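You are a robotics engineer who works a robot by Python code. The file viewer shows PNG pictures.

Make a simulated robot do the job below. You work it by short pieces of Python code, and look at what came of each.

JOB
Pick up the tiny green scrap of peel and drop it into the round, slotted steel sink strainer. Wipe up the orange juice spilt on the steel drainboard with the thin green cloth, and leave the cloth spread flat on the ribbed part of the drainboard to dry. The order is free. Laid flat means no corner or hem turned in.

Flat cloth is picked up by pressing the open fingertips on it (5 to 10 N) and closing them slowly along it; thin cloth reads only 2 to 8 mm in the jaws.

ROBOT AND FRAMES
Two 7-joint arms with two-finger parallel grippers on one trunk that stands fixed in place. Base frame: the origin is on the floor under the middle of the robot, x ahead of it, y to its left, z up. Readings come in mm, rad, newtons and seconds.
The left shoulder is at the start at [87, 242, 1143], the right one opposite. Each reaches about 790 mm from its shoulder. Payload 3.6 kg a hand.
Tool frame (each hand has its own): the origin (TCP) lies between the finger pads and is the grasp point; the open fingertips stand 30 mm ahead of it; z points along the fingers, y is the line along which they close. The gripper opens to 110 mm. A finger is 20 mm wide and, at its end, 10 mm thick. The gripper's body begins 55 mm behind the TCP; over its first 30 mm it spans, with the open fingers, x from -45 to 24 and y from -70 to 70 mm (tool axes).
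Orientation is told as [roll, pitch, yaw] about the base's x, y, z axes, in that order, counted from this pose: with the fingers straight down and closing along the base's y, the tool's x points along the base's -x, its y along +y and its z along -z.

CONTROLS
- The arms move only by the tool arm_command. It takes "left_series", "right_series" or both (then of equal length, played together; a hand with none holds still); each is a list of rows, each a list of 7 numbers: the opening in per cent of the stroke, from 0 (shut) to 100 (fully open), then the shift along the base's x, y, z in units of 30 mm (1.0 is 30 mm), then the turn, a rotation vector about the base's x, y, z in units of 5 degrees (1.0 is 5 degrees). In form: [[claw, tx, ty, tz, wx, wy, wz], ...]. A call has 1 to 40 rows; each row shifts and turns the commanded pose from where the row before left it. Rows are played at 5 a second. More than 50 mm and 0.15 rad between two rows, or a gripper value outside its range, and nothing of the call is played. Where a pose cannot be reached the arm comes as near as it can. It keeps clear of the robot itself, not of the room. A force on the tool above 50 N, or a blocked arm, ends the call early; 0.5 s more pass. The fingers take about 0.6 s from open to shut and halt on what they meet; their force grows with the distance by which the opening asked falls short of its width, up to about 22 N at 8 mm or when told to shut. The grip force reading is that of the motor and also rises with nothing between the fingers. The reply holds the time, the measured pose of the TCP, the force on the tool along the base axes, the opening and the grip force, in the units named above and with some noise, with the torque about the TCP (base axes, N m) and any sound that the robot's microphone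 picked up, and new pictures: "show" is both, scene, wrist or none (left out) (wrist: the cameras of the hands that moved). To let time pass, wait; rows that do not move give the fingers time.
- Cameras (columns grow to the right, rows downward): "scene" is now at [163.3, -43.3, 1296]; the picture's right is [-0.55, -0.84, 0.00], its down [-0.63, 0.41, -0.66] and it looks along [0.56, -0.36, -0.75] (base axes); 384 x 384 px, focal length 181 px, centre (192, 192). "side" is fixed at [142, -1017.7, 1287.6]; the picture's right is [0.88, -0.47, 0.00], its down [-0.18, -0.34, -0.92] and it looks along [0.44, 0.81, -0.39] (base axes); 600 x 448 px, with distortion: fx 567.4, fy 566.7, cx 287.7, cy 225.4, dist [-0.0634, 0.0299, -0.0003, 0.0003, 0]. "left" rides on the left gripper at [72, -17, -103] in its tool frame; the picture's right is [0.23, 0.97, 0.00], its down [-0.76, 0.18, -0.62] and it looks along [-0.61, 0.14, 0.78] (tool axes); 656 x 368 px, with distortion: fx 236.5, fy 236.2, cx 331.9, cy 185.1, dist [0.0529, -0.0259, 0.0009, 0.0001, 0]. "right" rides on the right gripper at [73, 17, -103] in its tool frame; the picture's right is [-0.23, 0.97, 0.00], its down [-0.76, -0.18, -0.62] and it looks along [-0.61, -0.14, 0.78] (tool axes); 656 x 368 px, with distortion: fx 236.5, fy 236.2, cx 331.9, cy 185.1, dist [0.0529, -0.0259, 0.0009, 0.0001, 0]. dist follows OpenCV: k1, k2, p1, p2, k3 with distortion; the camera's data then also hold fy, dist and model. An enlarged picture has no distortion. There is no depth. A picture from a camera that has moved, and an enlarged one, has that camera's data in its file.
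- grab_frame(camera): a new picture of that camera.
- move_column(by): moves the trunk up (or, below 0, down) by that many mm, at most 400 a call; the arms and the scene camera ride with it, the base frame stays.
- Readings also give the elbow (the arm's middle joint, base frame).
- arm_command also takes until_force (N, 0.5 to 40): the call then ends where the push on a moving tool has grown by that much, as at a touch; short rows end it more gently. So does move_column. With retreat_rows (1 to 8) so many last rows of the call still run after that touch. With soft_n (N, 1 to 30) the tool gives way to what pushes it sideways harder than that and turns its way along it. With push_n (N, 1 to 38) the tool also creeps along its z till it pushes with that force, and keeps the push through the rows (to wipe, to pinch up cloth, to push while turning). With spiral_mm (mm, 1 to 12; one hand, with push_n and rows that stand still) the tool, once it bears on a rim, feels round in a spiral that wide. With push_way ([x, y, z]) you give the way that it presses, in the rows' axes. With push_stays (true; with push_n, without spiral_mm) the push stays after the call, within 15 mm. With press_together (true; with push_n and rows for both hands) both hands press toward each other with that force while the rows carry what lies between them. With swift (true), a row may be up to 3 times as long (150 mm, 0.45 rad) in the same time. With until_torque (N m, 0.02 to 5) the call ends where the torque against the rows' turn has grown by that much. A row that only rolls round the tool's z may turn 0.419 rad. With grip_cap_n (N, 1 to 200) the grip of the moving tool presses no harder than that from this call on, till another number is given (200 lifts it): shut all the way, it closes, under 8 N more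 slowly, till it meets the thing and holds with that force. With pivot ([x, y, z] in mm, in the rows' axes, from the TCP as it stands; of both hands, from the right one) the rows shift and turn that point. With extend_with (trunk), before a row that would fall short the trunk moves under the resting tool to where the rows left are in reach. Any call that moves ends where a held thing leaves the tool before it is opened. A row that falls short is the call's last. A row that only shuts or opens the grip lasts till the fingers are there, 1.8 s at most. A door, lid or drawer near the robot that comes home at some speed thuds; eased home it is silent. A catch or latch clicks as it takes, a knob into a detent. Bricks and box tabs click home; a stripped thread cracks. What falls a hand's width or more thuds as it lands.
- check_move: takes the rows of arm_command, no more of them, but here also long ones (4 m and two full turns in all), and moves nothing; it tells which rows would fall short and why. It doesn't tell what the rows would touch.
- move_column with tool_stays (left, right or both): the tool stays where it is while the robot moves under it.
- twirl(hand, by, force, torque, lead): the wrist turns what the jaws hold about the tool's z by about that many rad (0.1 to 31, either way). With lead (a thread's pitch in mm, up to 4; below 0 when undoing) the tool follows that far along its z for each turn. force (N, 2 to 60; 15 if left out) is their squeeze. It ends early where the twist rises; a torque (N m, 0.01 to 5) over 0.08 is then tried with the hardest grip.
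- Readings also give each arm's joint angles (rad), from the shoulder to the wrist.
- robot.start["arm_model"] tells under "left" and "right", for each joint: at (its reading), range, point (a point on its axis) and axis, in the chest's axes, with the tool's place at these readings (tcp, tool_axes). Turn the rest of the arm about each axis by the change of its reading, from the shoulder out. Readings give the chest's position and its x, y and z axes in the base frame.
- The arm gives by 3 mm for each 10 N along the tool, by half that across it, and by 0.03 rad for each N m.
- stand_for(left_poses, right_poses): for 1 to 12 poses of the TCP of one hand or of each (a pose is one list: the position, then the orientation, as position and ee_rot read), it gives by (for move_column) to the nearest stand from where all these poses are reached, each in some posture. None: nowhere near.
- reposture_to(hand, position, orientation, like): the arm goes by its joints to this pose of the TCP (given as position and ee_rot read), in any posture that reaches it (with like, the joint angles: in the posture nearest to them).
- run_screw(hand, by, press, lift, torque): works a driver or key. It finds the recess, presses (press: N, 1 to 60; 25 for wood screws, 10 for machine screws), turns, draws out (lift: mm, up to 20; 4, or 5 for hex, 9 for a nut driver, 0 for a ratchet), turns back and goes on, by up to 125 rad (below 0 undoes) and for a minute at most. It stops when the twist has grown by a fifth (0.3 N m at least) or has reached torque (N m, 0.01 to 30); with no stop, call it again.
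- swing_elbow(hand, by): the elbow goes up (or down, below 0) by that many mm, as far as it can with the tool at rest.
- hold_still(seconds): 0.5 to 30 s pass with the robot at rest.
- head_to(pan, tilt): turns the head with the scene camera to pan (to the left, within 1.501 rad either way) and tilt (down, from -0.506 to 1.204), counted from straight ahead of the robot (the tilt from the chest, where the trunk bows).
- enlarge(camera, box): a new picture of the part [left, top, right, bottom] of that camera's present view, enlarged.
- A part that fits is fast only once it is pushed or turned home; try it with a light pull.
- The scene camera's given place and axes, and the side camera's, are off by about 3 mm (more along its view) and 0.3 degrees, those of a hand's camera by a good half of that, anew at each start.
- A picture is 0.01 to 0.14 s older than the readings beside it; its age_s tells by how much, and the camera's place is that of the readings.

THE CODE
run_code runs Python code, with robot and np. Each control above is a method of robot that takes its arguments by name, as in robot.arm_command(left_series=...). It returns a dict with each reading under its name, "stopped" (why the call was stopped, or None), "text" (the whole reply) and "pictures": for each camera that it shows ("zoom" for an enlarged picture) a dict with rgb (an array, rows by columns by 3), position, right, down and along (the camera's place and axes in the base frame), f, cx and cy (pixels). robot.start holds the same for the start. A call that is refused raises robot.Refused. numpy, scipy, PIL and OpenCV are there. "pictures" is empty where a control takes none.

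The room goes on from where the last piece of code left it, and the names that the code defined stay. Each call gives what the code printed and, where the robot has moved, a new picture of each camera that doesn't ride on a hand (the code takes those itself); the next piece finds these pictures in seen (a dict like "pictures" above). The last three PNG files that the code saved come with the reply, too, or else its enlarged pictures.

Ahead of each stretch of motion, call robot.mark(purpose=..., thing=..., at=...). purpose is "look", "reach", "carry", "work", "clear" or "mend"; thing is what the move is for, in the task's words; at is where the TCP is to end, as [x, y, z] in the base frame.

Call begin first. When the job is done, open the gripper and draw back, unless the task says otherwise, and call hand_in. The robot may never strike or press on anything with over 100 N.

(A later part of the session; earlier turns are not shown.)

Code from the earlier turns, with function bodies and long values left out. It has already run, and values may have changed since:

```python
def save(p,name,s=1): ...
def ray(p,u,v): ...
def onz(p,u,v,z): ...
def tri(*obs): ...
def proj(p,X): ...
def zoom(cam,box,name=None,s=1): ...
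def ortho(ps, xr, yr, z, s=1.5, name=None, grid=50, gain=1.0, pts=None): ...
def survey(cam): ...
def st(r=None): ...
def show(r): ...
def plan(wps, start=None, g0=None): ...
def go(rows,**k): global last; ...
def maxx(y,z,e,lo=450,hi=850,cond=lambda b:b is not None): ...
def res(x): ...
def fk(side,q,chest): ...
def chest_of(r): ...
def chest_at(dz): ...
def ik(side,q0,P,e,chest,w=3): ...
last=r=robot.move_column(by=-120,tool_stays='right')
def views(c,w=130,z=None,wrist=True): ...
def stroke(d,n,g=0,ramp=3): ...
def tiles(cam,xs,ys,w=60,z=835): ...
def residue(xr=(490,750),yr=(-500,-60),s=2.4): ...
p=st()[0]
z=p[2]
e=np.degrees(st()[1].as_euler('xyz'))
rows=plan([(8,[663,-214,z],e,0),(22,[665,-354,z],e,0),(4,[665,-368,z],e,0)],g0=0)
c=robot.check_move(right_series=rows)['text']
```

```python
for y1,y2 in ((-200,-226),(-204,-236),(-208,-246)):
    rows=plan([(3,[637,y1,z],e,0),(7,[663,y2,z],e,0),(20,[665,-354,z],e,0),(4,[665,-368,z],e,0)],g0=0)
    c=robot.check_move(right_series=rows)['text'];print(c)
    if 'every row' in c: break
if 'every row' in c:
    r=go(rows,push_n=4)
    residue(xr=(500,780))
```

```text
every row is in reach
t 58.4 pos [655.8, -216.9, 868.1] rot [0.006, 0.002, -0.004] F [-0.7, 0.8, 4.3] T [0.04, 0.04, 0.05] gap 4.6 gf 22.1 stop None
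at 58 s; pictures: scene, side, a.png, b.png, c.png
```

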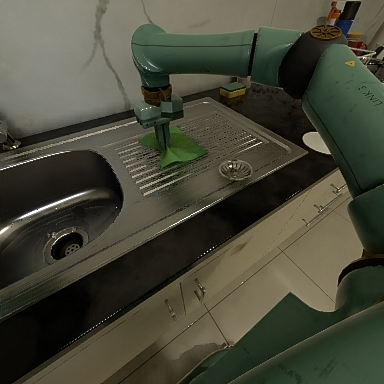

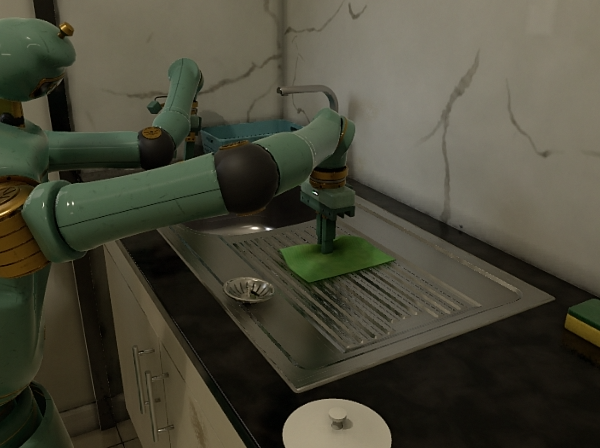

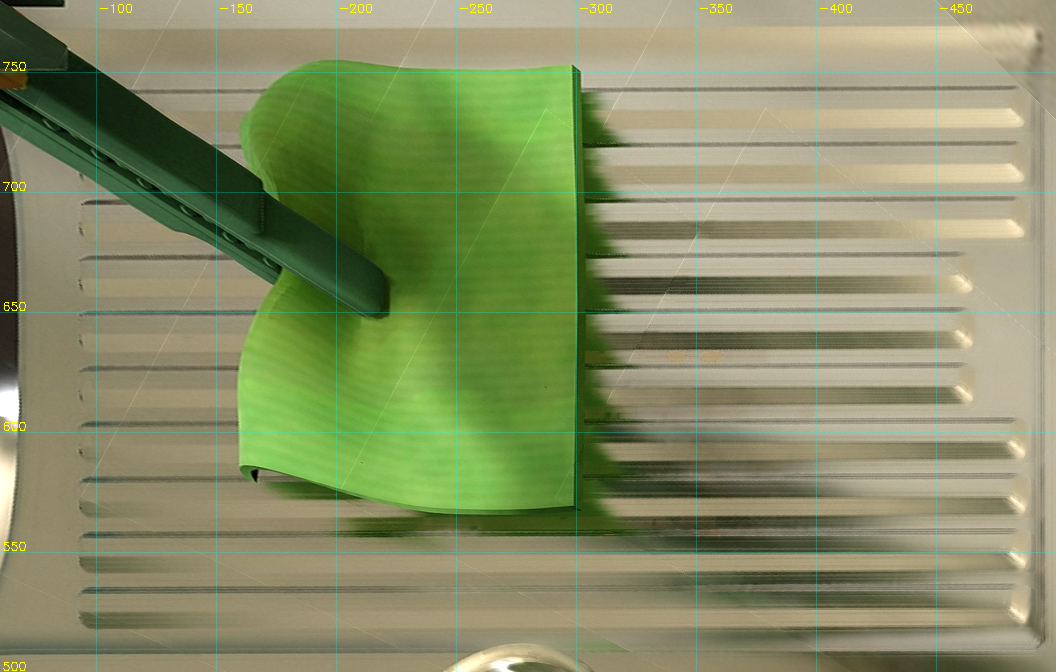

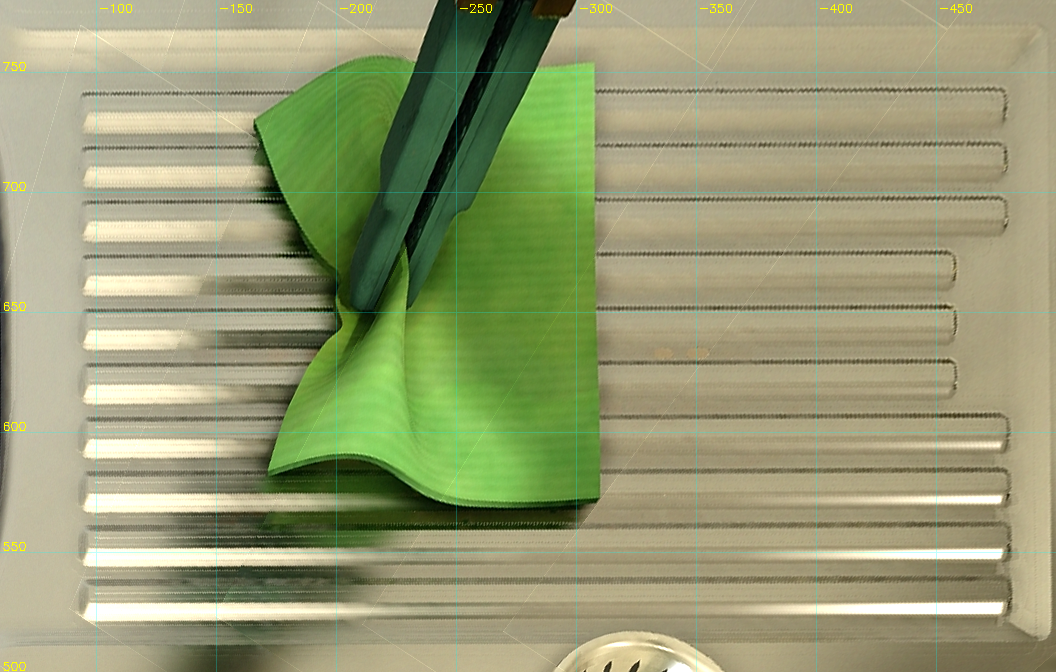

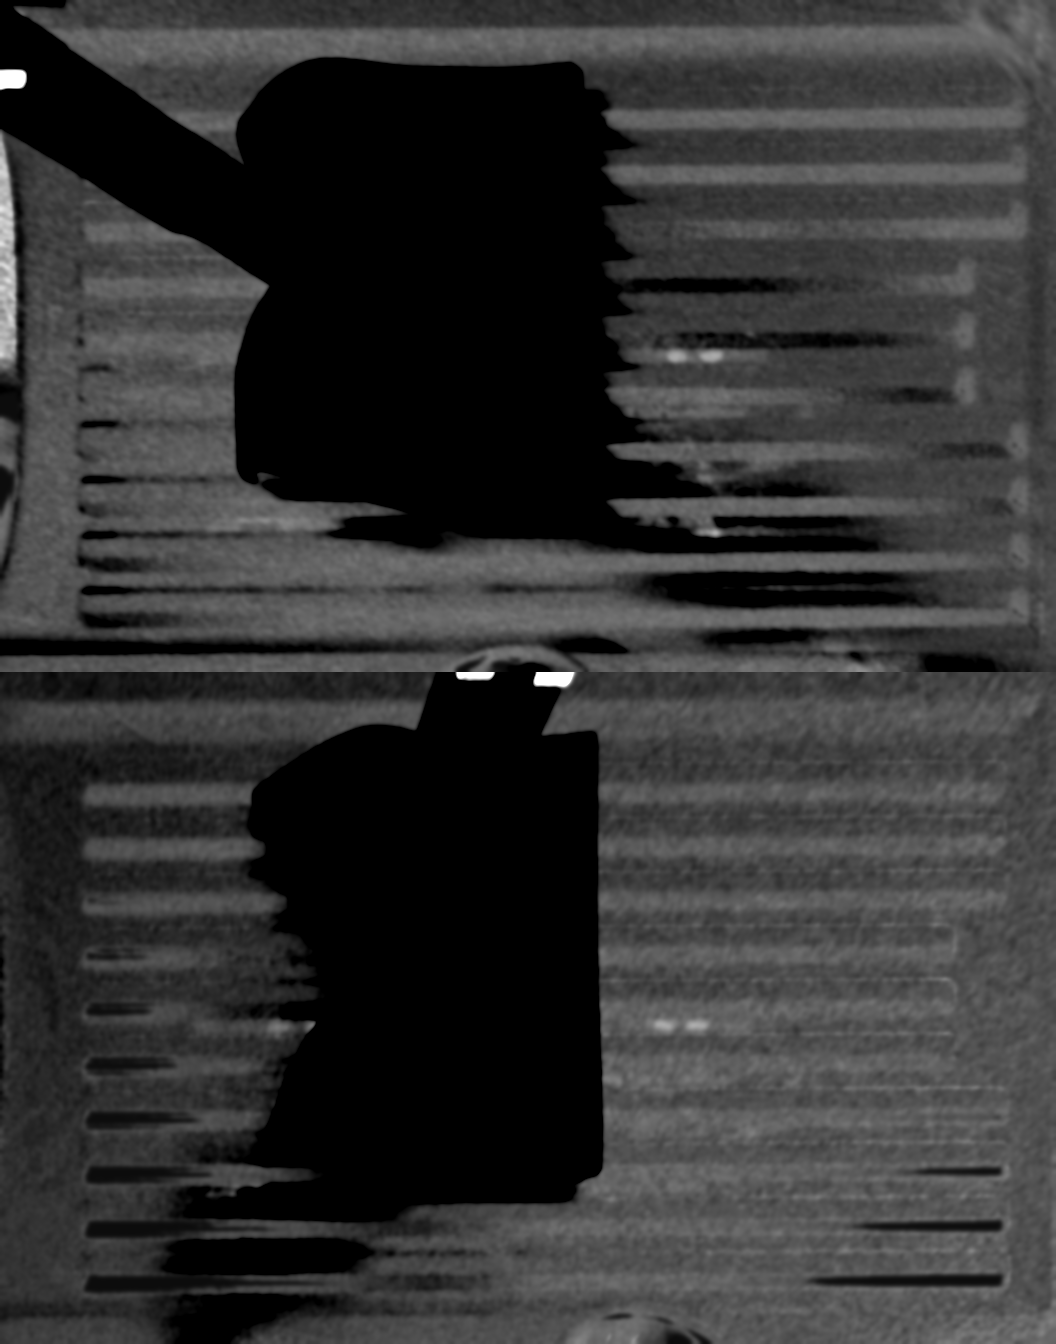

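```python
print([l for l in last['text'].split('\n') if 'reach' in l])
p=st()[0];z=p[2];e=np.degrees(st()[1].as_euler('xyz'))
rows=plan([(4,[p[0],-236,z],e,0),(7,[666,-276,z],e,0),(12,[666,-338,z],e,0),(4,[666,-350,z],e,0)],g0=0)
c=robot.check_move(right_series=rows)['text'];print(c)
if 'every row' in c:
    r=go(rows,push_n=4);print([l for l in last['text'].split('\n') if 'reach' in l],r['right_joint angles'])
    residue(xr=(500,780))
```

```text
['right hand out of reach, approached as far as the arm can: row 8 (row 8: joint 2 at its end (1 is at the shoulder); short by 4.0 mm and 0.0 rad)']
every row is in reach
t 64.1 pos [665.1, -348.4, 868.4] rot [0.006, 0.001, -0.002] F [0.7, 2.2, 4.6] T [0.04, 0.0, 0.0] gap 4.6 gf 22.1 stop None
[] [-0.897, 2.395, 1.248, 1.175, 2.426, -1.885, 0.997]
at 64 s; pictures: scene, side, a.png, b.png, c.png
```

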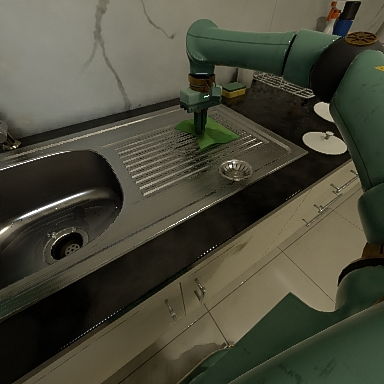

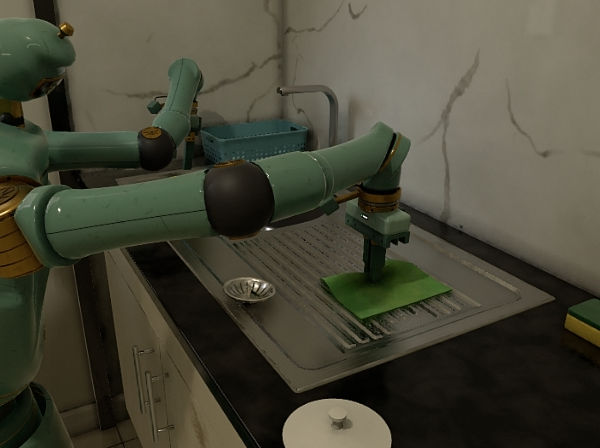

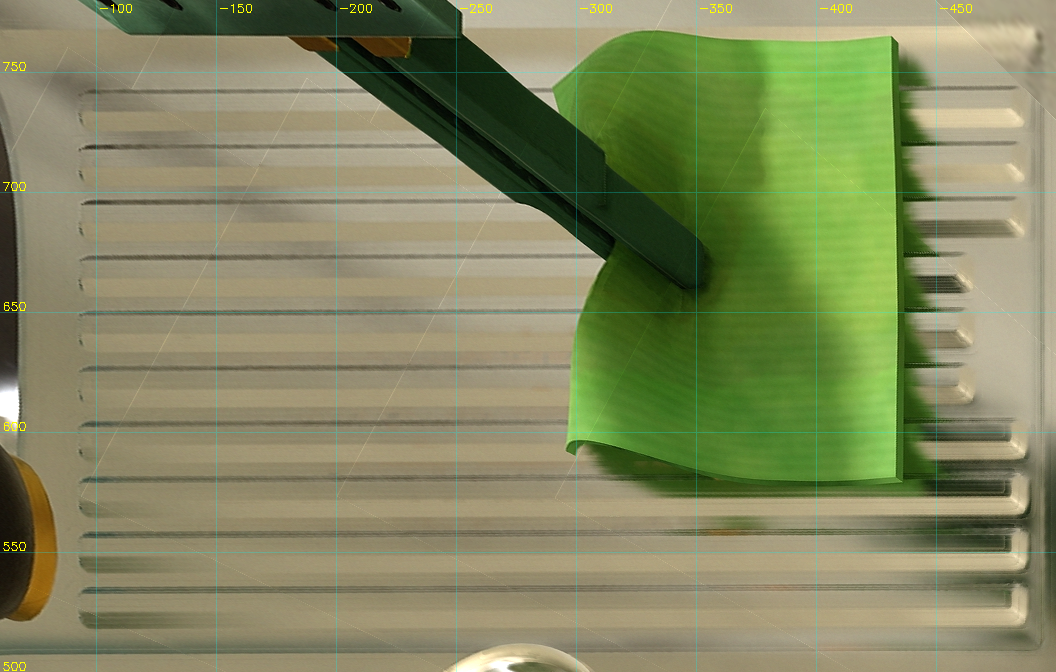

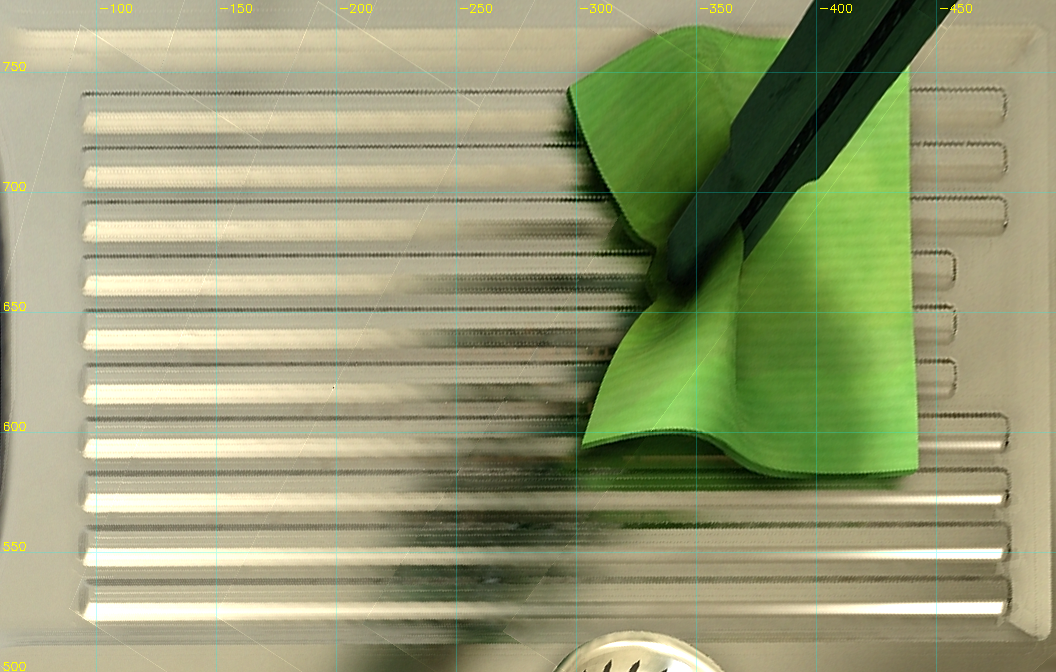

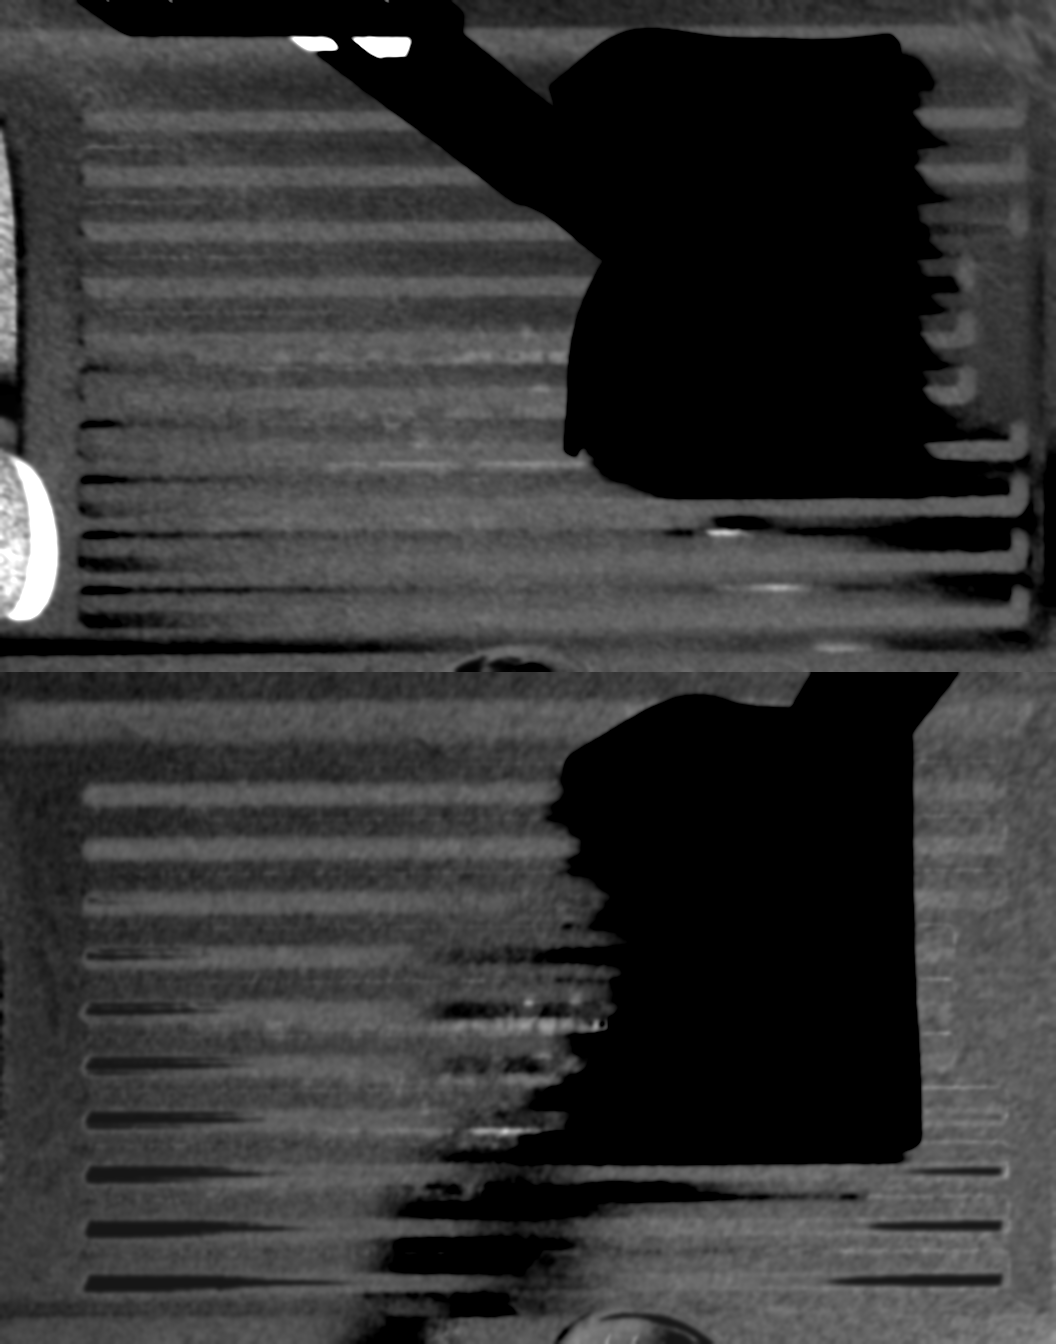

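```python
robot.mark(purpose='carry',thing='thin green cloth',at=[626,-216,868])
p=st()[0];z=p[2];e=np.degrees(st()[1].as_euler('xyz'))
rows=plan([(10,[658,-290,z],e,0),(10,[628,-236,z],e,0),(5,[626,-216,z],e,0)],g0=0)
c=robot.check_move(right_series=rows)['text'];print(c)
if 'every row' in c:
    r=go(rows,push_n=3);print([l for l in last['text'].split('\n') if 'reach' in l],r['right_joint angles'])
    residue(xr=(500,780))
```

```text
every row is in reach
t 69.6 pos [627.1, -216.8, 868.4] rot [0.003, 0.001, 0.002] F [1.2, 0.1, 2.7] T [-0.05, 0.0, -0.05] gap 4.6 gf 21.8 stop None
[] [-0.798, 2.529, 1.161, 1.478, 2.447, -1.731, 1.306]
at 70 s; pictures: scene, side, a.png, b.png, c.png
```

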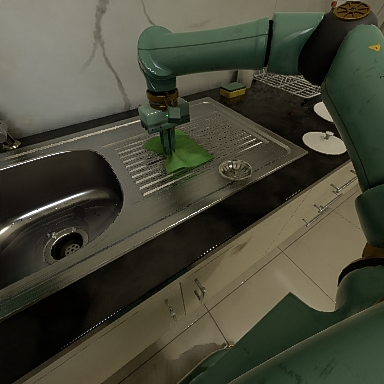

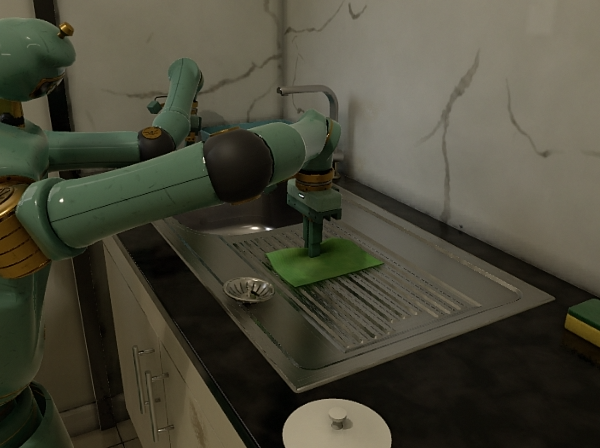

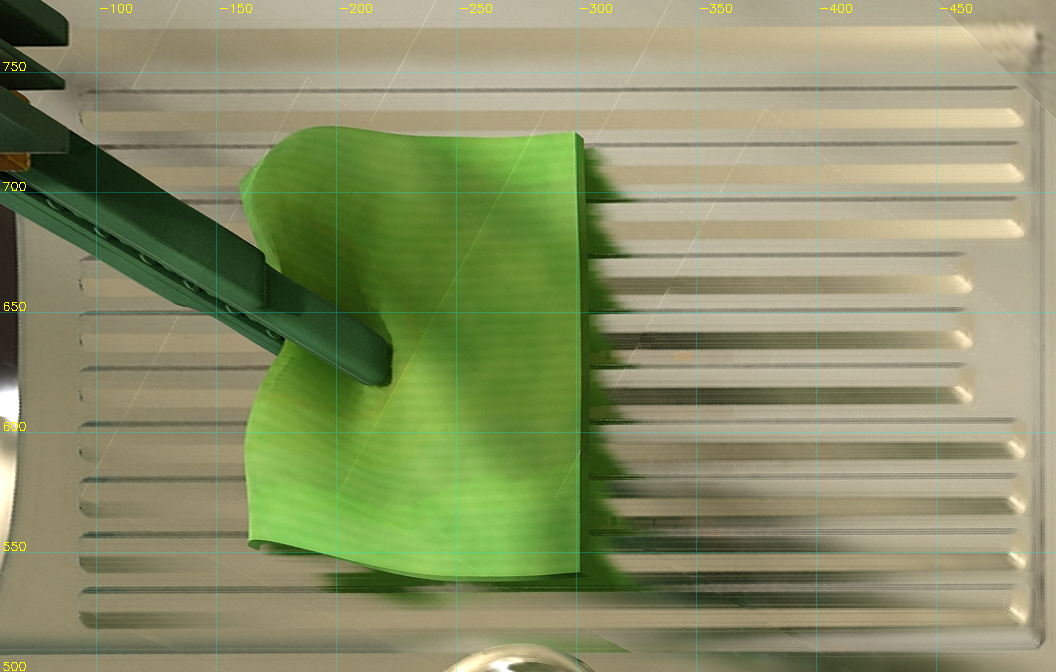

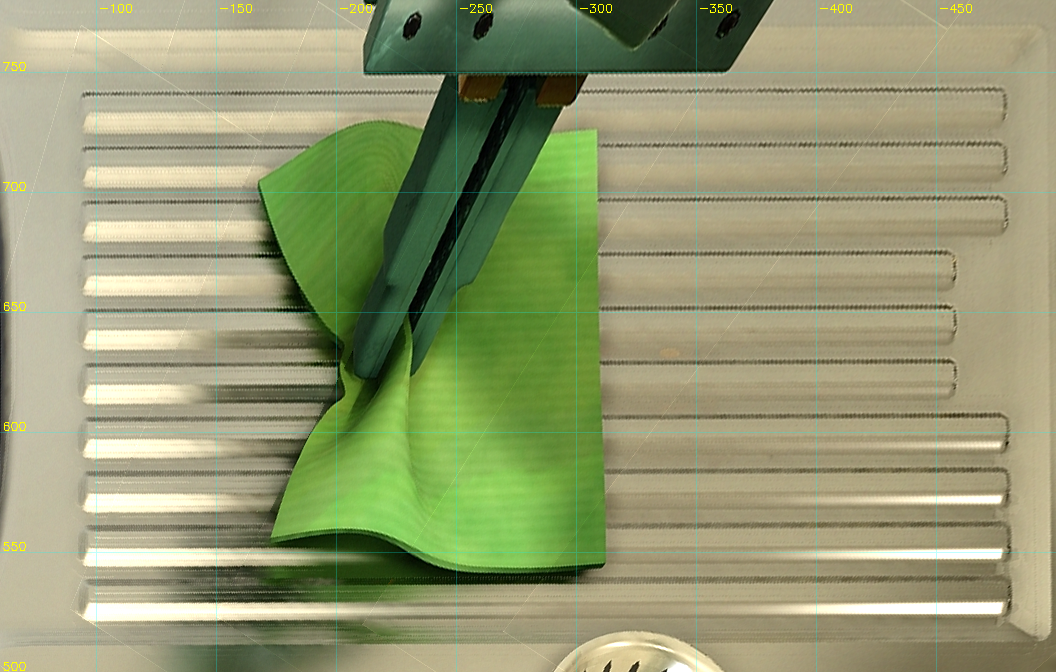

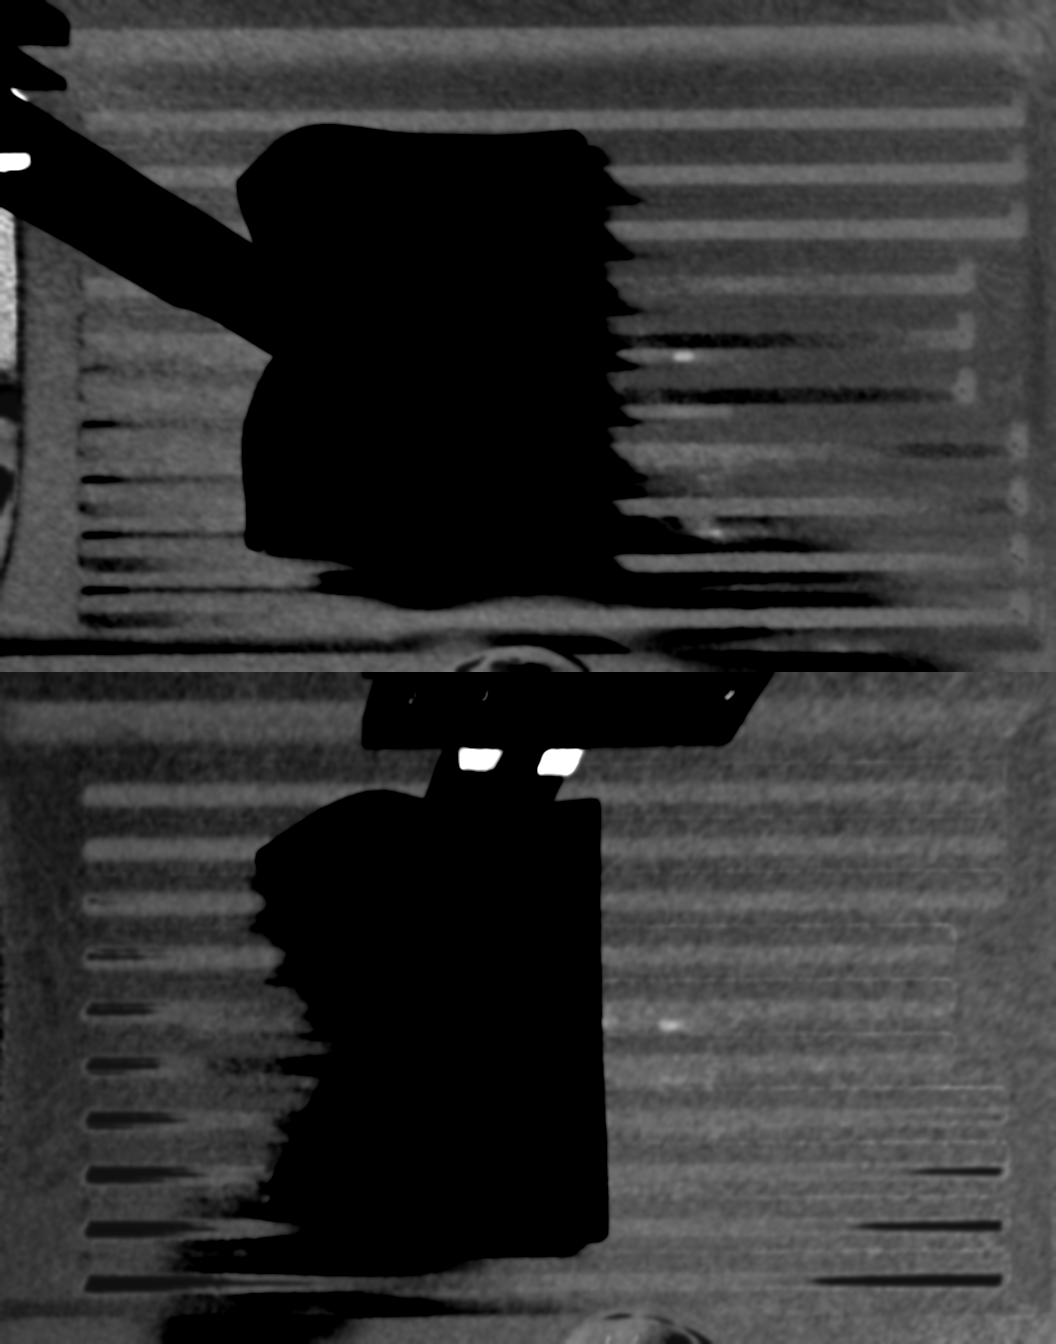

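```python
robot.mark(purpose='work',thing='thin green cloth, spread flat',at=[627,-247,868])
gs=(13,17,21,25,29,33,37,41,44.5)
rows=[[g/1.1,0,-30/len(gs)/30,0,0,0,0] for g in gs]+[[44.5/1.1,0,0,0,0,0,0]]
r=go(rows,push_n=3)
V=views([628,-275,840],150)
```

```text
t 72.0 pos [626.8, -248.6, 867.9] rot [0.004, 0.005, 0.003] F [-0.5, 0.6, 2.8] T [0.01, 0.03, 0.0] gap 44.3 gf 0.0 stop None
at 72 s; pictures: scene, side, a.png, b.png, c.png
```

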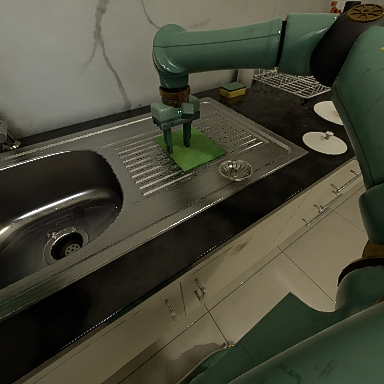

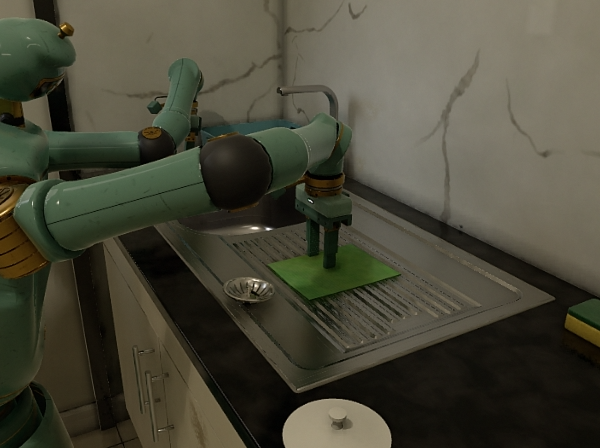

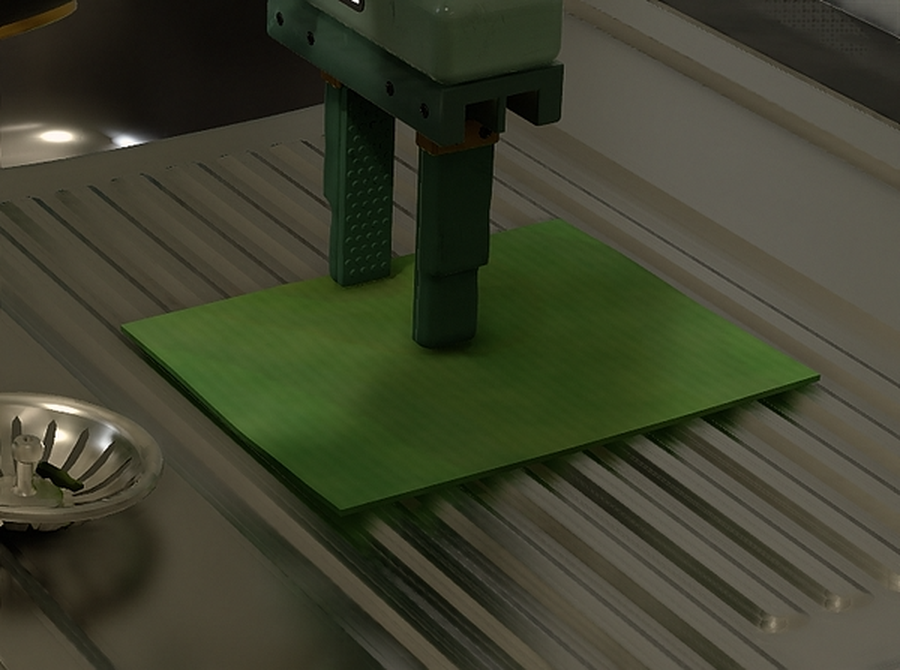

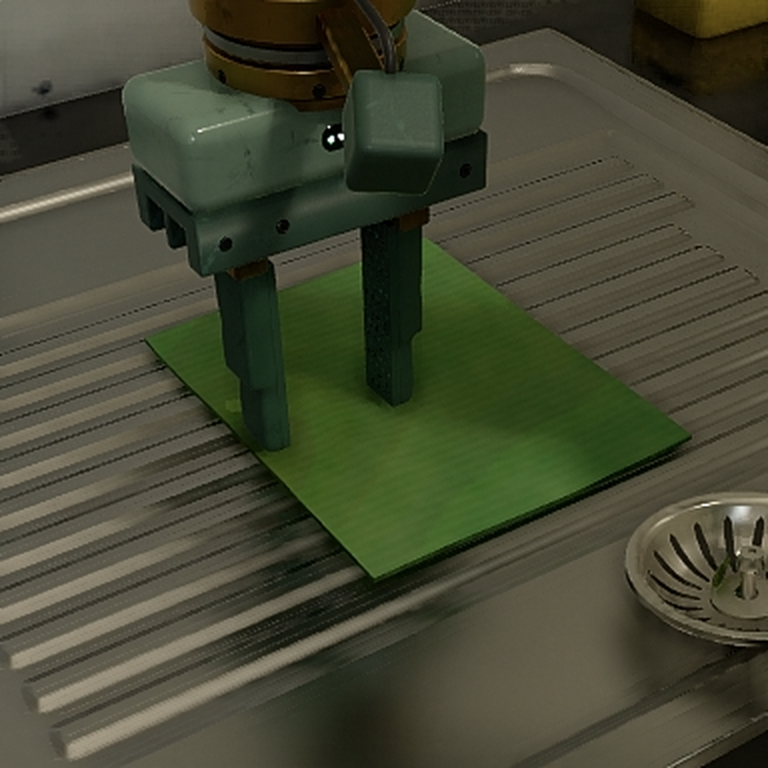

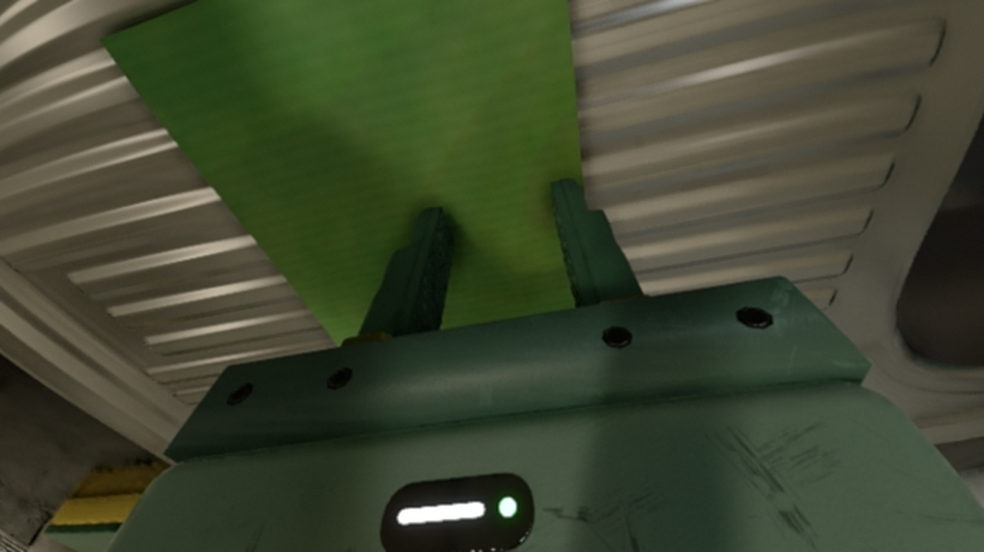

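```python
robot.mark(purpose='clear',thing='thin green cloth',at=[545,-330,1030])
p=st()[0];e=np.degrees(st()[1].as_euler('xyz'))
rows=plan([(3,p+[0,0,25],e,44.5),(9,[545,-330,1030],e,110)],g0=44.5)
c=robot.check_move(right_series=rows)['text'];print(c)
if 'every row' in c:
    r=go(rows);print(r['left_position'],r['left_ft_force'])
    S1=tiles('scene',(800,650,480),(-100,-250,-400,-600),130)
    D1=tiles('side',(800,650,480),(-100,-250,-400,-600),130)
    ortho(S1,(350,920),(-800,0),839,1.5,'a',gain=1.5)
    ortho(D1,(350,920),(-800,0),839,1.5,'b',gain=1.5)
    zoom('side',[205,195,425,359],'c',1.6)
```

```text
right hand would fall short: row 12 (row 12: joint 5 at its end (1 is at the shoulder); short by 5.0 mm and 0.017 rad; another posture of the arm reaches the last pose; with extend_with the robot looks for a place from which the rows are in reach)
at 72 s; pictures: scene, side
```

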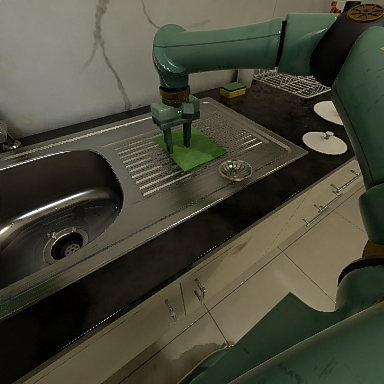

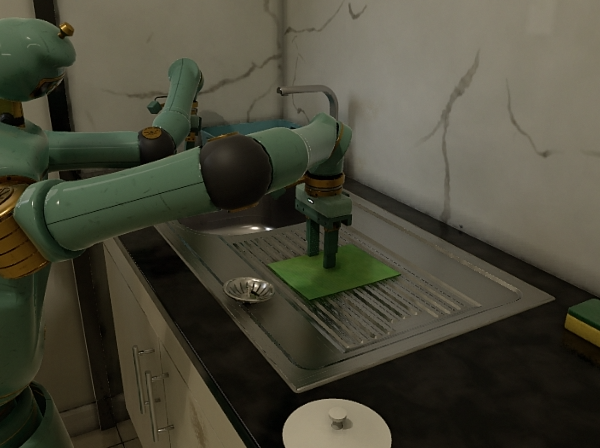

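```python
for tgt in ([550,-320,1005],[560,-310,990]):
    rows=plan([(3,p+[0,0,25],e,44.5),(8,tgt,e,110)],g0=44.5)
    c=robot.check_move(right_series=rows)['text'];print(c)
    if 'every row' in c: break
if 'every row' in c:
    robot.mark(purpose='clear',thing='thin green cloth',at=tgt)
    r=go(rows);print(r['left_position'],r['left_ft_force'])
    S1=tiles('scene',(800,650,480),(-100,-250,-400,-600),130)
    D1=tiles('side',(800,650,480),(-100,-250,-400,-600),130)
    ortho(S1,(350,920),(-800,0),839,1.5,'a',gain=1.5)
    ortho(D1,(350,920),(-800,0),839,1.5,'b',gain=1.5)
    zoom('side',[205,195,425,359],'c',1.6)
```

```text
every row is in reach
t 74.6 pos [550.3, -321.1, 1004.7] rot [0.006, 0.003, -0.001] F [-0.7, -1.1, -0.2] T [0.04, -0.02, -0.03] gap 109.7 gf 0.1 stop None
[573.8, 357.2, 900.4] [0.8, 0.3, 0.2]
at 75 s; pictures: scene, side, a.png, b.png, c.png
```

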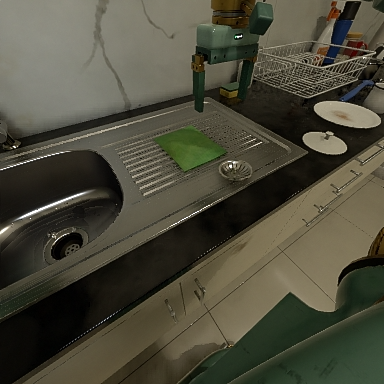

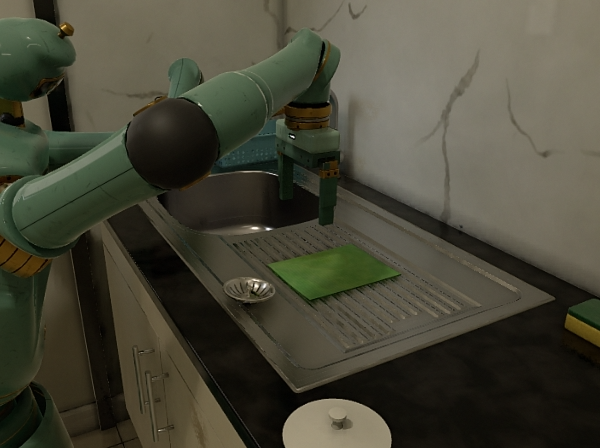

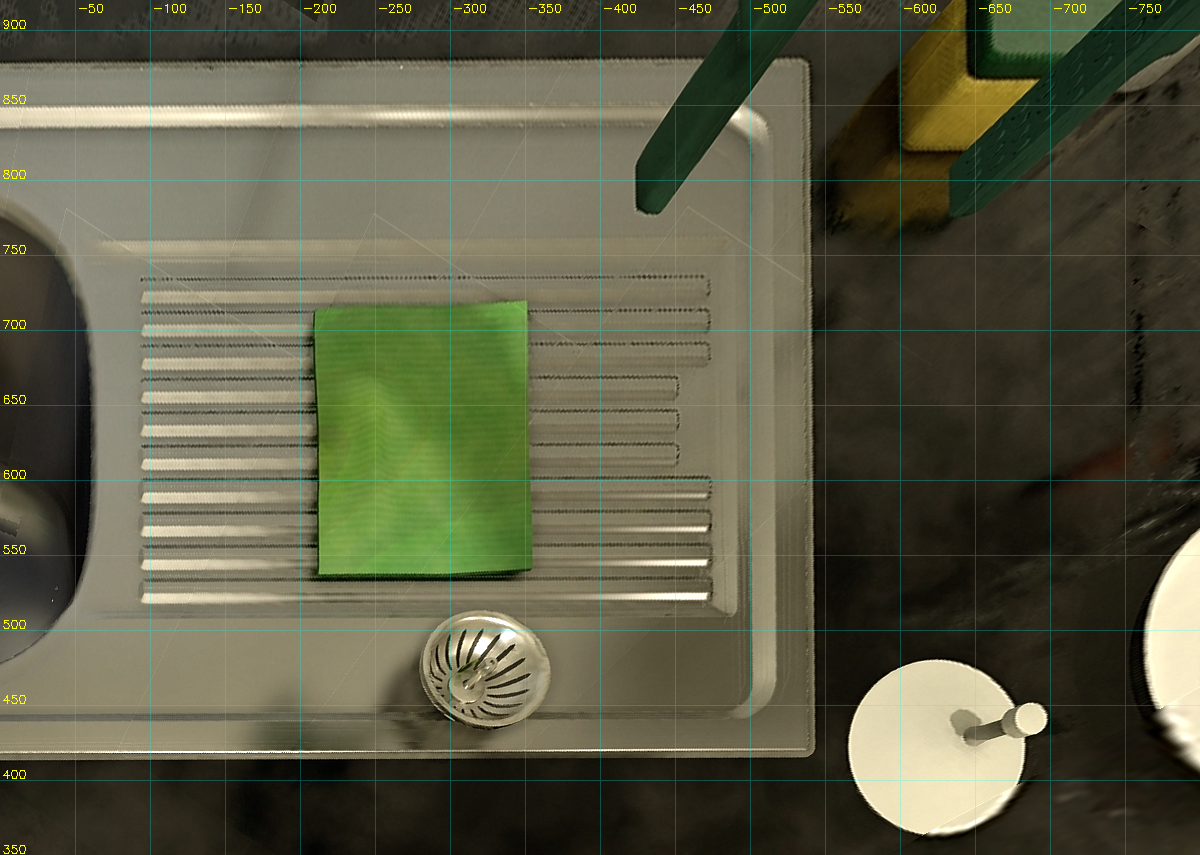

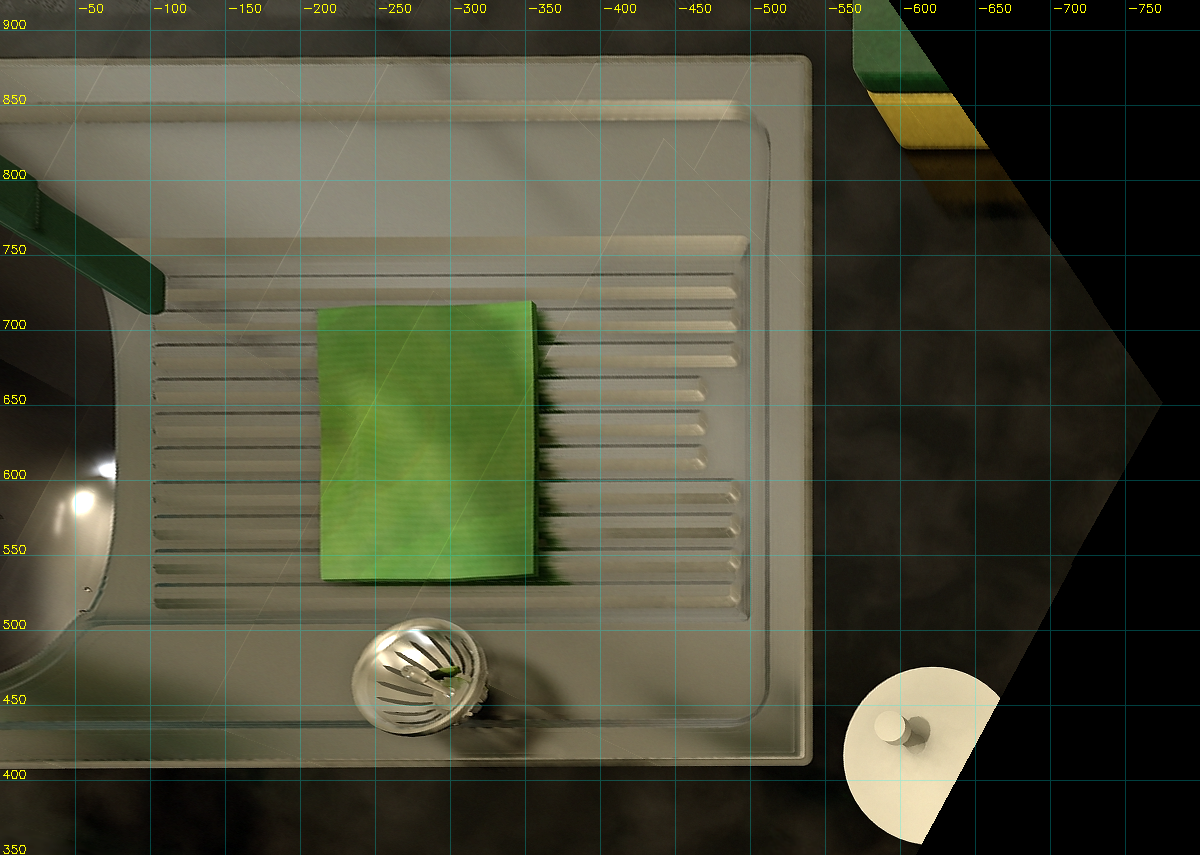

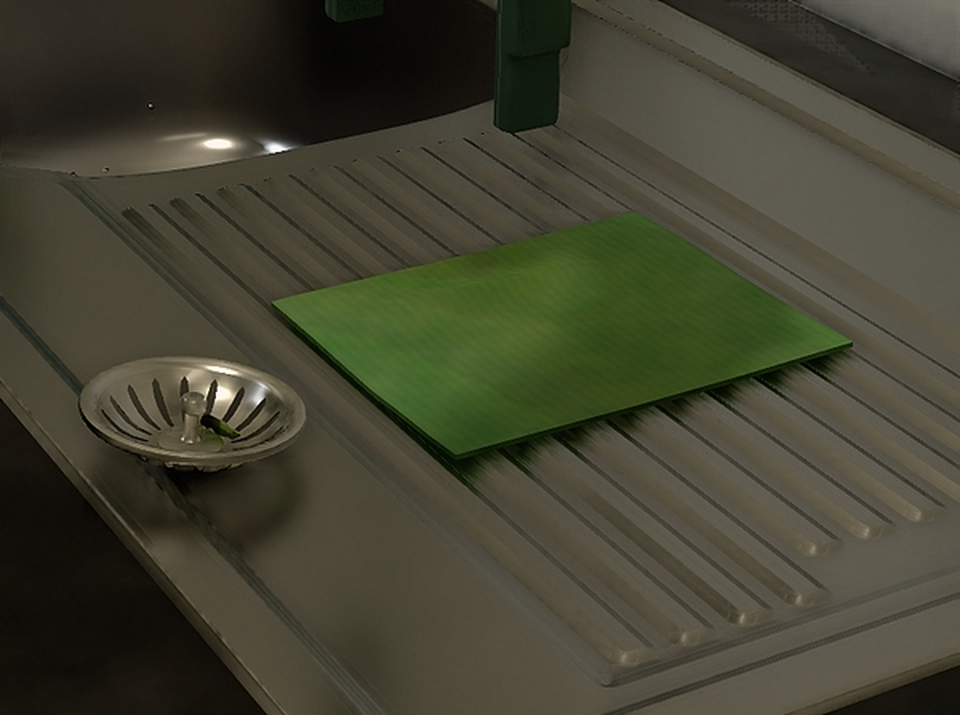

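Request:
hand_in()

```text
Handed in.
```

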